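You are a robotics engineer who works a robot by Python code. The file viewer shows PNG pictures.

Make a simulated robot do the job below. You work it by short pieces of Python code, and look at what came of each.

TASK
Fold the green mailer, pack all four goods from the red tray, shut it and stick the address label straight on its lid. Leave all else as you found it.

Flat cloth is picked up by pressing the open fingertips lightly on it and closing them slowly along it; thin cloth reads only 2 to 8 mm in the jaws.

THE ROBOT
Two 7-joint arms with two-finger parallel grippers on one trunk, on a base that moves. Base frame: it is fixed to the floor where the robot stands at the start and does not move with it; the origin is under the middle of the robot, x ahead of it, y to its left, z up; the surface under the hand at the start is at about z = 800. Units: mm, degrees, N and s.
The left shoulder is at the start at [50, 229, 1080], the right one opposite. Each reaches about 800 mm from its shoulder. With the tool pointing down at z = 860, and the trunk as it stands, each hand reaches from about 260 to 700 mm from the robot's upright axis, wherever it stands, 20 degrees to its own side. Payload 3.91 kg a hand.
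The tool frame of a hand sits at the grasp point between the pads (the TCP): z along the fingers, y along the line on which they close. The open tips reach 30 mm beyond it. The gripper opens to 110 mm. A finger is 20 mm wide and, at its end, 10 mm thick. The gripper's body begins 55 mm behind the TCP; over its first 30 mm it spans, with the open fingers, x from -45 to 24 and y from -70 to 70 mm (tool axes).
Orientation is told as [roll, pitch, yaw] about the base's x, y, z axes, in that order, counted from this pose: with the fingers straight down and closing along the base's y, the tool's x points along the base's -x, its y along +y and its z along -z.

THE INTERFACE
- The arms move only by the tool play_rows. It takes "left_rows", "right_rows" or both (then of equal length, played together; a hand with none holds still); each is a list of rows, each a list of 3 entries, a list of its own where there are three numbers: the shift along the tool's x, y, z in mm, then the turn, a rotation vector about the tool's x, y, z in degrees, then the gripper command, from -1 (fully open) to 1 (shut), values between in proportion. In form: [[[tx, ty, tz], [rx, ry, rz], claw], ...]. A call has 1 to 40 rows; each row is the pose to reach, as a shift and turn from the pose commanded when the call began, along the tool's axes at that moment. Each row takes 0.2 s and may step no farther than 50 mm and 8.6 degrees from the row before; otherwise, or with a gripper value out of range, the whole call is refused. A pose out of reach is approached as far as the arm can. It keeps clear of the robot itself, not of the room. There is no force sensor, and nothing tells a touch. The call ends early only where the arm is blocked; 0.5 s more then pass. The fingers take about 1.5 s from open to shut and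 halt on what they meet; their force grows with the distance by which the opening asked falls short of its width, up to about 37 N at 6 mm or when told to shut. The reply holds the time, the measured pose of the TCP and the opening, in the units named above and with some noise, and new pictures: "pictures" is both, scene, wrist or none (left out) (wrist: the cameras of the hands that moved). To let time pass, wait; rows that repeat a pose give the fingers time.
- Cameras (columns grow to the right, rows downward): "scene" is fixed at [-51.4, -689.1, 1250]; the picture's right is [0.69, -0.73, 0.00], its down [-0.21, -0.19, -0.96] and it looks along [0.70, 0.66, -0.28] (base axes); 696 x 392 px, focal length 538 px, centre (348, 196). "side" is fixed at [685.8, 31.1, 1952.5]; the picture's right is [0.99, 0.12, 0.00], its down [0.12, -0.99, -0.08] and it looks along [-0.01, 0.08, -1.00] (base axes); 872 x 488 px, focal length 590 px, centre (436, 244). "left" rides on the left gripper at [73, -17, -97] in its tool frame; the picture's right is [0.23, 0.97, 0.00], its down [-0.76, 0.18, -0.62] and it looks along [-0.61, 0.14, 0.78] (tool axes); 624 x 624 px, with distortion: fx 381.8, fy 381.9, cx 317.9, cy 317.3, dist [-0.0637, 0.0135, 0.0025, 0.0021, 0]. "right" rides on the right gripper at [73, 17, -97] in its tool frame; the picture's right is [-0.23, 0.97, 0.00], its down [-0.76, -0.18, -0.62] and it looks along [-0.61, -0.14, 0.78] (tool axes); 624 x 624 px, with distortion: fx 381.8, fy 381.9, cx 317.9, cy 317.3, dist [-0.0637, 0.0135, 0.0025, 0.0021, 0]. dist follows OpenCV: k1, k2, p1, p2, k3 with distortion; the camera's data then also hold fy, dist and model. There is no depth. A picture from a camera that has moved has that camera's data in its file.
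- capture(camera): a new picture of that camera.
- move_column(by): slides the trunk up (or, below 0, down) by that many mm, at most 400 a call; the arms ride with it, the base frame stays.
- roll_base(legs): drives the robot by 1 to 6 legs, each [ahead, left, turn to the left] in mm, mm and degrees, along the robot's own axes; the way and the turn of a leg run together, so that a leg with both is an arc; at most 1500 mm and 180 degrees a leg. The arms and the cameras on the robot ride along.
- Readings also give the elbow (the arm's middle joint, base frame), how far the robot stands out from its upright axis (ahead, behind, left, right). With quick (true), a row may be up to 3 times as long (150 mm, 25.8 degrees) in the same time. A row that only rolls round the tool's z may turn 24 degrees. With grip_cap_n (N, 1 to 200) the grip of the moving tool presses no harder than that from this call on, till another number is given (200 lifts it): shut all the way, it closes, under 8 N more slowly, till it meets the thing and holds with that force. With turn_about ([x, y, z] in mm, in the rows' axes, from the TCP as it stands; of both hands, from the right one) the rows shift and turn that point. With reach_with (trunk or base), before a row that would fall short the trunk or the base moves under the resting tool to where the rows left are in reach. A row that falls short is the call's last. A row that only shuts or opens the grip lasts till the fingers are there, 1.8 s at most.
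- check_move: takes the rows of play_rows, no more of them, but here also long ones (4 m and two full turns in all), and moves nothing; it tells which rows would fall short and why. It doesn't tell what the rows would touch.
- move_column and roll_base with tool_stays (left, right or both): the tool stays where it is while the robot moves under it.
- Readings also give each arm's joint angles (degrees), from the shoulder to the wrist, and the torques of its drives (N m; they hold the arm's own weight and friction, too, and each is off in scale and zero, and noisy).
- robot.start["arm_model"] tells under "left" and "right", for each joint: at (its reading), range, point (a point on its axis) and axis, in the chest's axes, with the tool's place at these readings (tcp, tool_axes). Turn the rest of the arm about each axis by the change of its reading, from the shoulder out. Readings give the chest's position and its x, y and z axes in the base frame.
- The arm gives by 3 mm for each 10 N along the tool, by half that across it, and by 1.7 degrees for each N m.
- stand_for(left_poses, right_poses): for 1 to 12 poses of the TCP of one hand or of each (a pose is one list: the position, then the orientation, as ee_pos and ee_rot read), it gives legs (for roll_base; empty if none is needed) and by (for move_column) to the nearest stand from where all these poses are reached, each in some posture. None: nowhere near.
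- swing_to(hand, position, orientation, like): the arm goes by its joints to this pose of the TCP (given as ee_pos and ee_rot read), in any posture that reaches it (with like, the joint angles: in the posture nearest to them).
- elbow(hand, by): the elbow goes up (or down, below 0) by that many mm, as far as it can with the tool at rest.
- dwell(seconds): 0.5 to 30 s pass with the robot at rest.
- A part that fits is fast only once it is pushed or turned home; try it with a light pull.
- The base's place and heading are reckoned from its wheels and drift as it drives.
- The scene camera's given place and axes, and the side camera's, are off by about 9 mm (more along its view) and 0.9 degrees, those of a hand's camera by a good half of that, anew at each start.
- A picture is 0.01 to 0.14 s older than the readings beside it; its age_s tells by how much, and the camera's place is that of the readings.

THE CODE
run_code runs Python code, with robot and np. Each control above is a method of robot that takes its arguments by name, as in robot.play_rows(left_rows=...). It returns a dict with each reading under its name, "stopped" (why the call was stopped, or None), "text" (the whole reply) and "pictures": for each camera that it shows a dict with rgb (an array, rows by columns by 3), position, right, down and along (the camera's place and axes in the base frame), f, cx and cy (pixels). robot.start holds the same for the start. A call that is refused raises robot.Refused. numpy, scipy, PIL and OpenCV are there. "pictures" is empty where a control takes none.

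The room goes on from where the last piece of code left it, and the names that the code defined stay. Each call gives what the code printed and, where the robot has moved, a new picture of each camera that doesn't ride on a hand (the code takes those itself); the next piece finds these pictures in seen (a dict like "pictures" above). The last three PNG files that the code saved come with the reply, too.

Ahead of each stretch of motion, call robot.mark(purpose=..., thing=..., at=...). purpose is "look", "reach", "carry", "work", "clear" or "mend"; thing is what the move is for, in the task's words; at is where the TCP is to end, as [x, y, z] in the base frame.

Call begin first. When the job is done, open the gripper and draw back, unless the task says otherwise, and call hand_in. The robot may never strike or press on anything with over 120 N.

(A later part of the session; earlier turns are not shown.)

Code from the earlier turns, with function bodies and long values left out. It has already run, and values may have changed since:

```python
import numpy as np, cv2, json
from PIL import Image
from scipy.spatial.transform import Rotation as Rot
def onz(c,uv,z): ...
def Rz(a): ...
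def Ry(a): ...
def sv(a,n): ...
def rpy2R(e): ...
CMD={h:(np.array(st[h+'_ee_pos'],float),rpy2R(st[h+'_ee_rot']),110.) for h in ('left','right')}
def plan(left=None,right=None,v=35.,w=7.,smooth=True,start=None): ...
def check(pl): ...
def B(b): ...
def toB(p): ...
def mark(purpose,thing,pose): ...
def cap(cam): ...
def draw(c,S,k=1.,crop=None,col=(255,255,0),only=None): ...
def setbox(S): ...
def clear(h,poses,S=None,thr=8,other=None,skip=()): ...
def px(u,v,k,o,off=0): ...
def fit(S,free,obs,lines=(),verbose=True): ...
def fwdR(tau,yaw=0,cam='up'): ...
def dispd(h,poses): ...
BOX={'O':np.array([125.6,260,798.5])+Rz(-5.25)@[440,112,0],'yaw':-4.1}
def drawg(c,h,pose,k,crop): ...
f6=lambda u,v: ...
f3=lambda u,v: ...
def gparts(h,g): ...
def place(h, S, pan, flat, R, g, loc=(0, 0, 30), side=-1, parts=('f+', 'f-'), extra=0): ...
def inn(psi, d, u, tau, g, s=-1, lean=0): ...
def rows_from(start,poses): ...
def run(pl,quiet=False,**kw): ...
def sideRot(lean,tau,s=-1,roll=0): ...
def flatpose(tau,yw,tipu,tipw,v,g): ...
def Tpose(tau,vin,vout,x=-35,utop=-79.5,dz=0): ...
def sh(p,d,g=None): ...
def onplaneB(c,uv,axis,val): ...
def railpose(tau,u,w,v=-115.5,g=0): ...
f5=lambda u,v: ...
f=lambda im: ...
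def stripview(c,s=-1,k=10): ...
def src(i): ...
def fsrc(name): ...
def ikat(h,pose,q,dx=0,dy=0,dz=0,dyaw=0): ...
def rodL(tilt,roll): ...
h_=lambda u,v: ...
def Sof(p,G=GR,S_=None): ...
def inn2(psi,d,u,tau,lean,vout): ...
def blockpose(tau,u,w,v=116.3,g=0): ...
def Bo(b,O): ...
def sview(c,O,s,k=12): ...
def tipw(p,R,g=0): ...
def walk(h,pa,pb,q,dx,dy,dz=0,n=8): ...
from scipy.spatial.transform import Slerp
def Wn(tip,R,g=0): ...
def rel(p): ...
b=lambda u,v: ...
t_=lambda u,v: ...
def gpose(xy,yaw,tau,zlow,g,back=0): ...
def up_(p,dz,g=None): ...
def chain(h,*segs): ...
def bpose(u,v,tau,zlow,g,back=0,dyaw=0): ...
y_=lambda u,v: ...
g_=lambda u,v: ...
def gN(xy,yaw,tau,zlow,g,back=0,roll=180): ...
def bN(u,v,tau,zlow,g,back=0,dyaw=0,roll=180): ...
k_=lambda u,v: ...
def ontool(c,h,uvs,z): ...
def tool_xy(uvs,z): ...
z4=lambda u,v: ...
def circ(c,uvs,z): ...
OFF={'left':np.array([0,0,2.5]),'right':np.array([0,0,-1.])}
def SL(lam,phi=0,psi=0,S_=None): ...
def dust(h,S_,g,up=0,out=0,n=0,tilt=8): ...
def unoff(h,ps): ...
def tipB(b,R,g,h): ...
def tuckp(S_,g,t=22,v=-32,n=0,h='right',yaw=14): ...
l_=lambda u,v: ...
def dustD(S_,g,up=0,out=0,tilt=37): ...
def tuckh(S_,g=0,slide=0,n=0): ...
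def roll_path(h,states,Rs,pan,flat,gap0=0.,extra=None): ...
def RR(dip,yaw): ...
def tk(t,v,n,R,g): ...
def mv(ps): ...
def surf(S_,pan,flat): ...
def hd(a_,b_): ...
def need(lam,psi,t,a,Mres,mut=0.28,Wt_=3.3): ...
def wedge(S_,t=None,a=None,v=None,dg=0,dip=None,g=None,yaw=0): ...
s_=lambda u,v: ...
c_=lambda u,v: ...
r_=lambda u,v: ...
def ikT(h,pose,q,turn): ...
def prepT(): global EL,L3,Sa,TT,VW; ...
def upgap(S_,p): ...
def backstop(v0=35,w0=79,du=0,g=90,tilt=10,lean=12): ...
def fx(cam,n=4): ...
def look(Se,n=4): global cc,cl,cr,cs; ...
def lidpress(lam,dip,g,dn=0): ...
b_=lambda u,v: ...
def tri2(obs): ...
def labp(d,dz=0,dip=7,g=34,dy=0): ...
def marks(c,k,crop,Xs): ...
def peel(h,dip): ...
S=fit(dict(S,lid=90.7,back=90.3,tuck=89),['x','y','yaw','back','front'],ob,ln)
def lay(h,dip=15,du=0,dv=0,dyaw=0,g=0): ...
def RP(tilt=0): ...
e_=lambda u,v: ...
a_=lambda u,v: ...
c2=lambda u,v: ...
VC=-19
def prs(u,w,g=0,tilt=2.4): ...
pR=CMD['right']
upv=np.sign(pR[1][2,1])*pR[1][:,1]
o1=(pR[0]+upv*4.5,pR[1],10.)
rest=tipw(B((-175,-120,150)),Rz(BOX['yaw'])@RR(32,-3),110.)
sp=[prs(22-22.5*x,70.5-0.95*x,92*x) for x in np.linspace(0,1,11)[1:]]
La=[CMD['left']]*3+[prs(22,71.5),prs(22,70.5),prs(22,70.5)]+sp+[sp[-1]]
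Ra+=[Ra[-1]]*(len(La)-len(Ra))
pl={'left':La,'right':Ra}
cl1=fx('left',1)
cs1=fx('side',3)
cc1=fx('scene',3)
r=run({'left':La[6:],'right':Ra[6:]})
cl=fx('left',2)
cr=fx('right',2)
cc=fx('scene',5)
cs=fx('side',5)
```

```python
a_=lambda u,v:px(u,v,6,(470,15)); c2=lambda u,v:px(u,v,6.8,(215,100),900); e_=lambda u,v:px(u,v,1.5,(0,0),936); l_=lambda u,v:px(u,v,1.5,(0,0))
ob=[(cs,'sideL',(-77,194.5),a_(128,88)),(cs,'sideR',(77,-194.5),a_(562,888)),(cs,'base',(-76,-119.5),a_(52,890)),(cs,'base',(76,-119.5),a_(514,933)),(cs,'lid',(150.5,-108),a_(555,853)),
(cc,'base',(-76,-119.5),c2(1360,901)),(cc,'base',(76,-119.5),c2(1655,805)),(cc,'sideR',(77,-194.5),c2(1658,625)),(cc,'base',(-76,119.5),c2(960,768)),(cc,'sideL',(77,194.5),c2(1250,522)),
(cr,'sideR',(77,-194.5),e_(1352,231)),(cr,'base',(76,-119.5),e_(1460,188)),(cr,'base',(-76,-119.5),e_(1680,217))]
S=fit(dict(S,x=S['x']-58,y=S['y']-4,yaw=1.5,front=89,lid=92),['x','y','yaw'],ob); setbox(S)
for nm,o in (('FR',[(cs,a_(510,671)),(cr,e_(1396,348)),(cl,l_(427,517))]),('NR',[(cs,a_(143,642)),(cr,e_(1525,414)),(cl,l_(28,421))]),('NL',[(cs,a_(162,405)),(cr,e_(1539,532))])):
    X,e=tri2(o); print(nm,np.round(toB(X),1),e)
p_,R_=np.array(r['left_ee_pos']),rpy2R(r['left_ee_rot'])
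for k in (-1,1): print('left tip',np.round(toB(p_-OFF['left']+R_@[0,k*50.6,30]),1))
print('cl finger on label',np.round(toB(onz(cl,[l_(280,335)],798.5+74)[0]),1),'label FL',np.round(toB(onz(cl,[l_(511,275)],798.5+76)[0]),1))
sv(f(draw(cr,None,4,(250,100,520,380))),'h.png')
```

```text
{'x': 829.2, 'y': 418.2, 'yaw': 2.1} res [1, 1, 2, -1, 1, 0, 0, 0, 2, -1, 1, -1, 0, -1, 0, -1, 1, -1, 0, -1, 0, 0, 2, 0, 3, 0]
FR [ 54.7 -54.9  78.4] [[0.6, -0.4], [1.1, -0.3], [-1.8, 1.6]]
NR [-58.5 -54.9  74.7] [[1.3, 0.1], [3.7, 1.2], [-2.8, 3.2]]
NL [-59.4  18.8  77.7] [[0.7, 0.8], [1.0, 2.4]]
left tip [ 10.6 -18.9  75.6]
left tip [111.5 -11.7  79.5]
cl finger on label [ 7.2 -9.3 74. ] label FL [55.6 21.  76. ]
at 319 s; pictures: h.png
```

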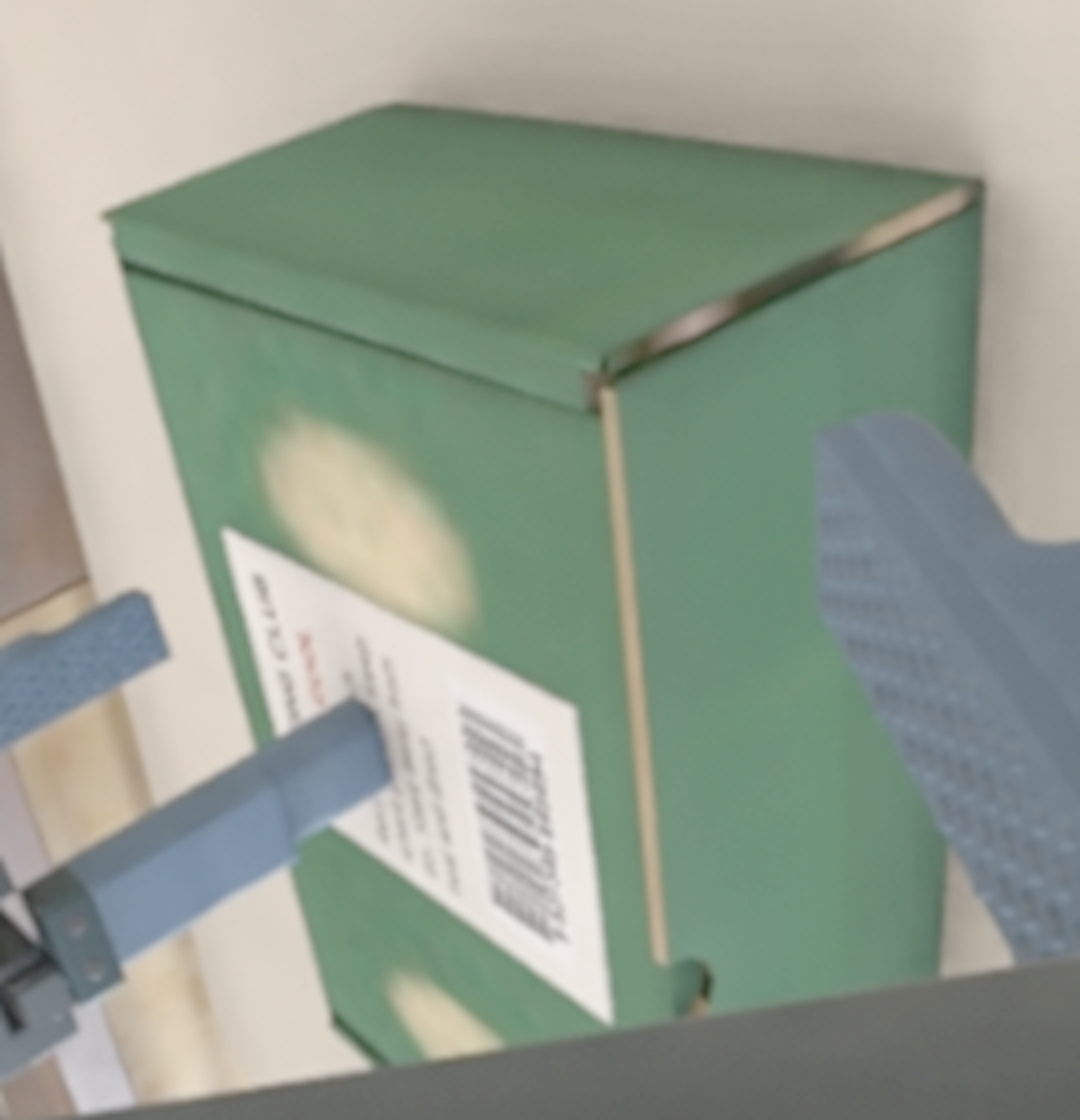

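```python
VC=-18; wc=lambda u:75.9+0.033*(u-11)
pL=CMD['left']
La=[up_(pL,9),up_(pL,17,70)]
sl=Slerp([0,1],Rot.from_matrix([pL[1],RP(2)])); tg=prs(45,wc(45)+10,0,2)
for x,g in ((0.25,48),(0.5,28),(0.75,10),(0.9,0),(1,0)): La.append((La[1][0]*(1-x)+tg[0]*x,sl(x).as_matrix(),float(g)))
marksI=[]
for i,u in enumerate((45,-5,-27,-48)):
    if i==1: La.append(prs(20,wc(20)+10,0,2))
    if i: La.append(prs(u,wc(u)+8,0,2))
    La+=[prs(u,wc(u)+1,0,2),prs(u,wc(u)-5,0,2),prs(u,wc(u)-5,0,2)]; marksI.append(len(La))
    La.append(prs(u,wc(u)+7,0,2))
print(len(La),min(hd(a,CMD['right']) for a in La)); assert check({'left':La})
mark('mend','address label',La[marksI[-1]-1])
i0=0; ims=[]
for j in marksI:
    r=run({'left':La[i0:j]}); i0=j
    assert not r['stopped']
    ims.append(np.array(f(draw(cap('left'),None))))
sv(np.vstack([np.hstack(ims[:2]),np.hstack(ims[2:])]),'h.png')
```

```text
27 54
t 321.0
  left box [ 42.3 -18.3 109.1] err [-1.6 -0.3  4.6] rot [-0.3 -0.1  0.3] gap 0.0 q [99, 12, -111, 54, 107, -79, -28] tau [17.55, -0.83, 4.43, -1.06, 0.16, 0.05, 0.07]
t 322.3
  left box [ -8.5 -18.3 107.9] err [-2.5 -0.3  5. ] rot [-0.3 -0.1  0.3] gap 0.0 q [103, 15, -113, 70, 107, -76, -16] tau [16.98, 0.32, 4.94, -1.51, -0.02, -0.04, -0.03]
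t 323.6
  left box [-30.7 -18.  107.5] err [-2.7  0.   5.4] rot [-0.2 -0.1  0.3] gap 0.0 q [104, 16, -114, 75, 106, -74, -12] tau [15.42, -0.27, 4.93, -0.62, 0.08, 0.25, 0.06]
t 324.6
  left box [-51.7 -18.6 107.1] err [-2.6 -0.6  5.7] rot [-0.2 -0.1  0.2] gap 0.0 q [104, 17, -113, 81, 105, -74, -8] tau [15.25, 0.15, 4.88, -1.12, 0.01, 0.06, -0.03]
at 325 s; pictures: scene, side, h.png
```

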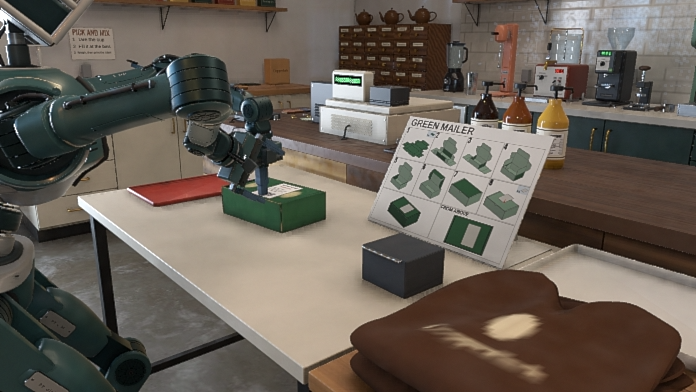

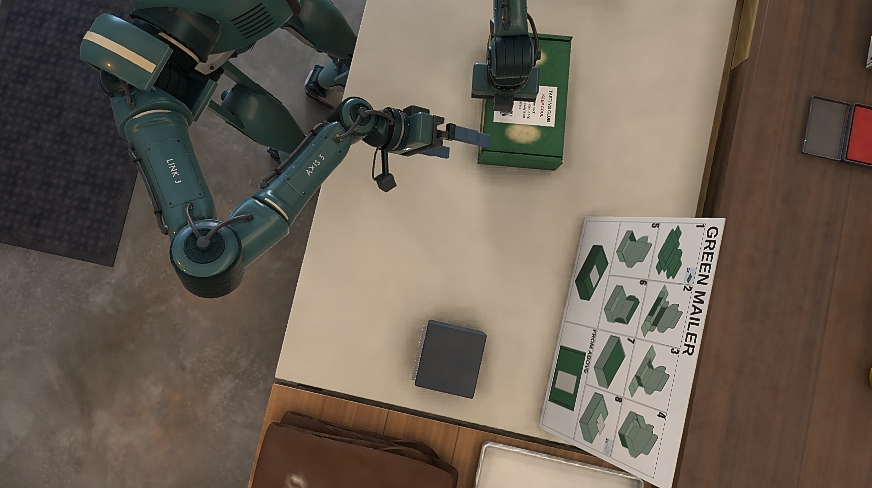

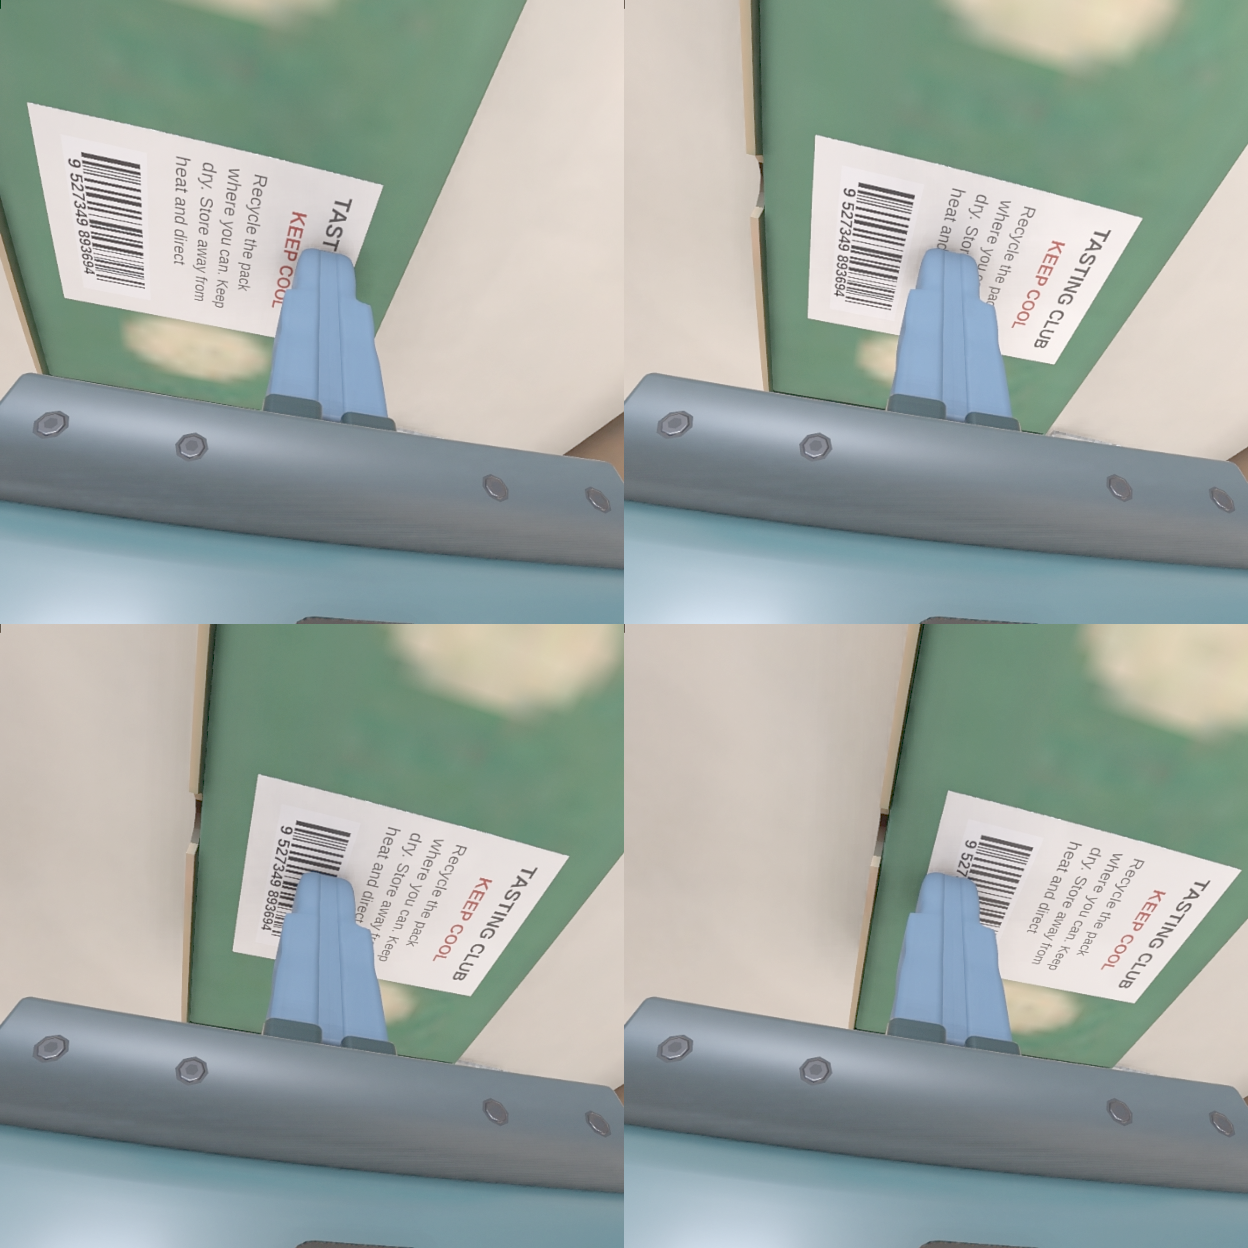

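```python
pL=CMD['left']; pR=CMD['right']
lend=(B((-120,215,245)),RP(2),110.)
Lp=[up_(pL,12),up_(pL,30,10)]
Lp+=plan(left=[(B((-62,40,185)),RP(2),50.),lend],v=36,start=dict(CMD,left=Lp[-1]))['left']
rend=(pR[0]+Rz(BOX['yaw'])@[-25,-105,40],pR[1],110.)
Rp_=plan(right=[rend],v=16)['right']
n=max(len(Lp),len(Rp_)); Lp+=[Lp[-1]]*(n-len(Lp)); Rp_+=[Rp_[-1]]*(n-len(Rp_))
pl={'left':Lp,'right':Rp_}; print(n,min(hd(a,b) for a,b in zip(Lp,Rp_))); assert check(pl)
mark('clear','green mailer',lend)
r=run(pl)
cl=fx('left',2); cr=fx('right',2); cc=fx('scene',8); cs=fx('side',10)
sv(np.hstack([f(draw(cs,None,6,(450,15,600,185))),f(draw(cc,None,6.8,(205,120,345,270)))]),'g.png')
sv(np.hstack([f(draw(cl,None,1.5,(0,0,624,624))),f(draw(cr,None,1.5,(0,0,624,624)))]),'h.png')
```

```text
12 61
t 328.1
  left box [-120.5  215.1  244.7] err [-0.5  0.1 -0.3] rot [ 0.   0.2 -0.2] gap 109.8 q [130, 62, -110, 121, 112, -94, -10] tau [10.66, -4.64, 7.14, -2.21, -0.03, 0.02, 0.02]
  right box [-158.7 -233.1  207.8] err [-0.  -0.3  1.9] rot [ 0.  -0.1  0.1] gap 110.2 q [121, 59, -124, 127, 41, -39, -17] tau [10.53, -3.71, 6.12, -0.23, -0.52, 0.12, 0.06]
at 328 s; pictures: scene, side, g.png, h.png
```

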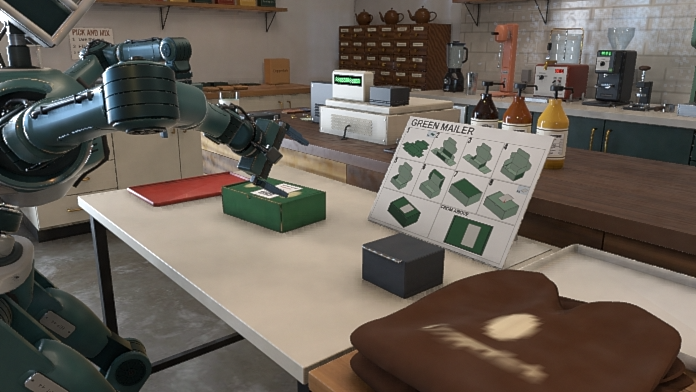

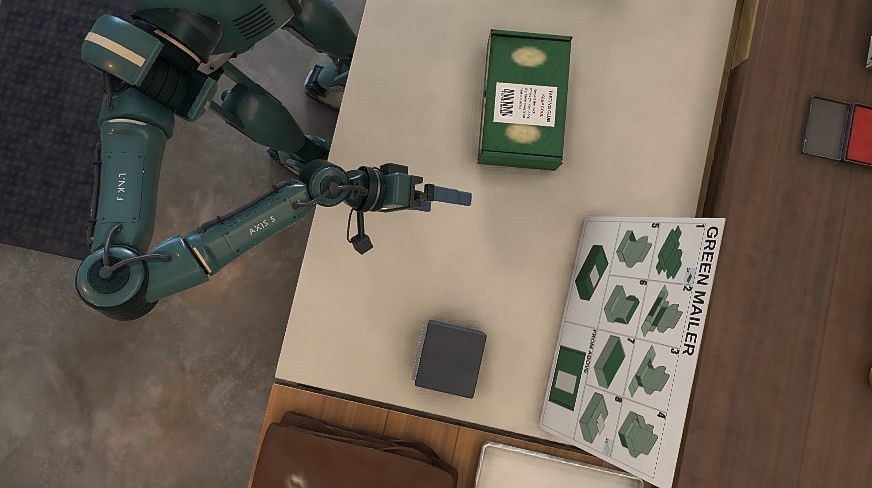

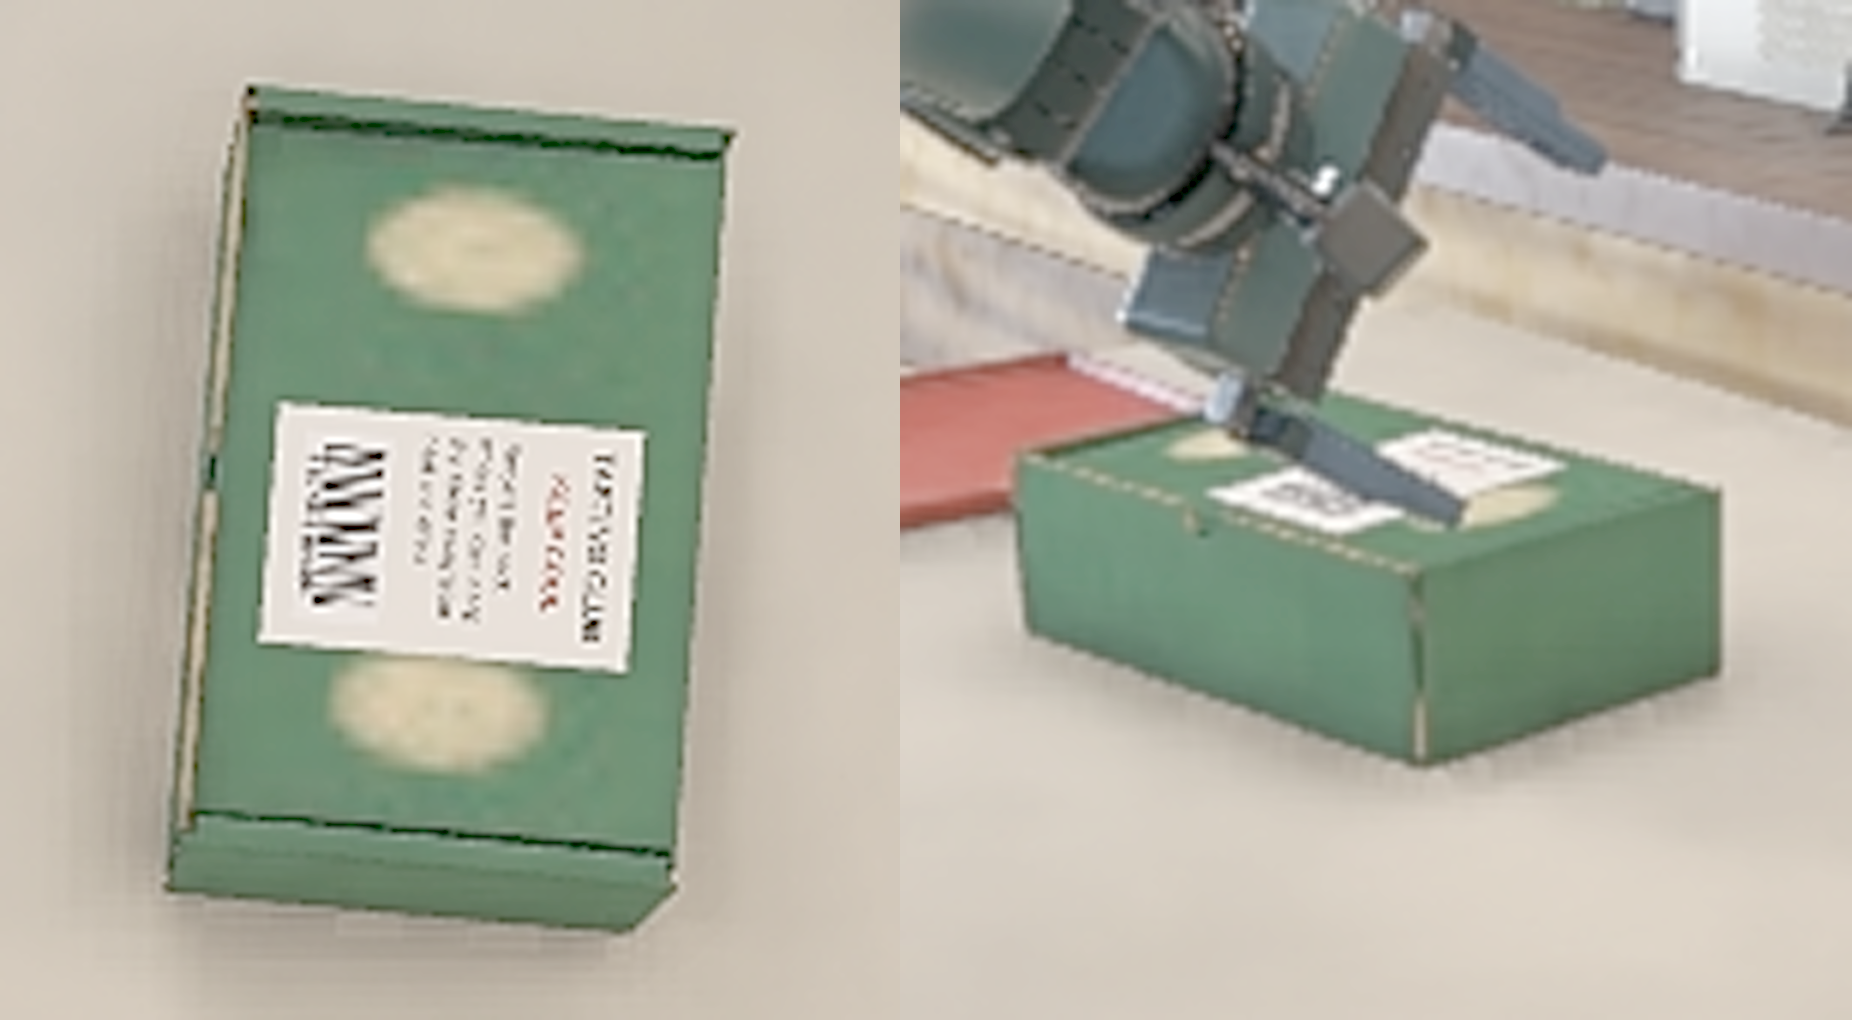

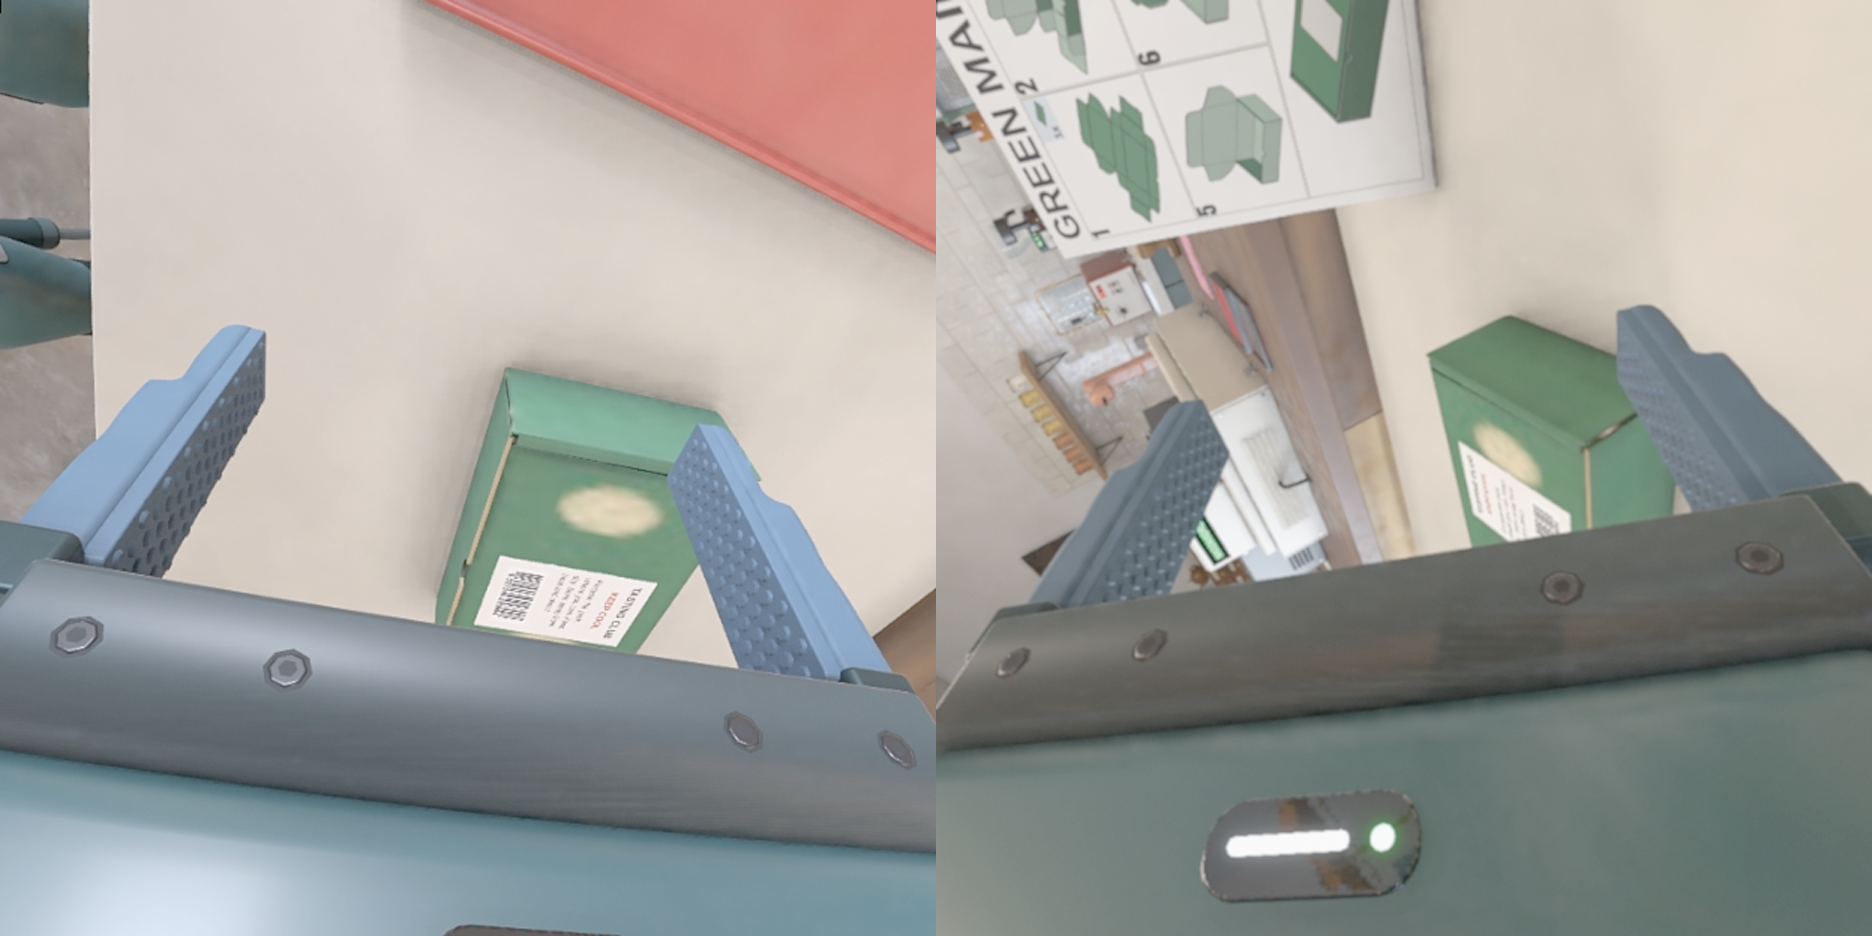

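```python
a_=lambda u,v:px(u,v,6,(450,15))
Lb=np.array([toB(x) for x in onz(cs,[a_(279,403),a_(258,640),a_(627,672),a_(648,433)],798.5+76)])
Ld=np.array([toB(x) for x in onz(cs,[a_(250,128),a_(194,812),a_(670,852),a_(722,165)],798.5+76)])
an=lambda Q:np.mean([np.degrees(np.arctan2(*(Q[2]-Q[1])[[1,0]])),np.degrees(np.arctan2(*(Q[3]-Q[0])[[1,0]])),np.degrees(np.arctan2(*(Q[0]-Q[1])[[1,0]]))-90,np.degrees(np.arctan2(*(Q[3]-Q[2])[[1,0]]))-90])
print('label',Lb[:,:2].round(1).tolist(),'lid',Ld[:,:2].round(1).tolist(),'skew',round(an(Lb)-an(Ld),2))
p0=robot.start['pictures']
top=np.hstack([p0['side']['rgb'],cs['rgb']]); bot=np.hstack([p0['scene']['rgb'],cc['rgb']])
bot=np.asarray(Image.fromarray(bot).resize((top.shape[1],int(392*top.shape[1]/bot.shape[1]))))
sv(np.vstack([top,bot]),'g.png')
```

```text
label [[-61.7, 21.5], [-62.7, -54.9], [53.2, -55.4], [54.8, 21.7]] lid [[-77.3, 109.7], [-78.6, -111.0], [70.3, -111.3], [72.7, 110.4]] skew -0.35
at 328 s; pictures: g.png
```

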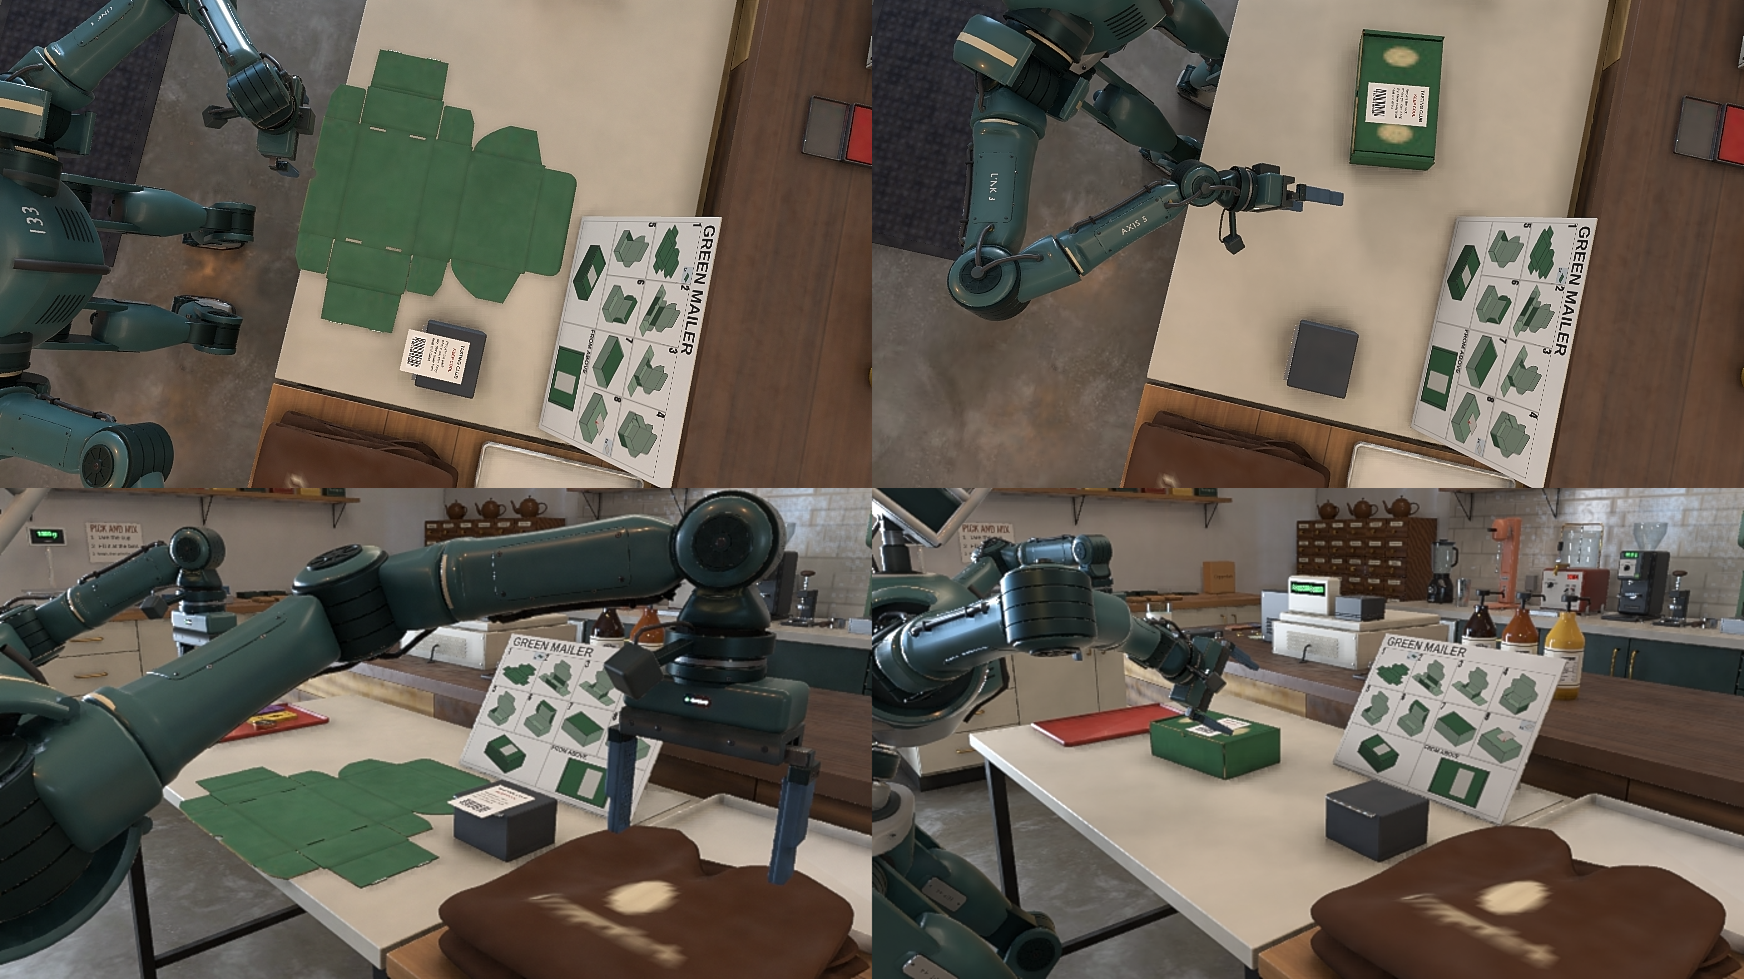

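Request:
hand_in()

```text
Handed in.
```

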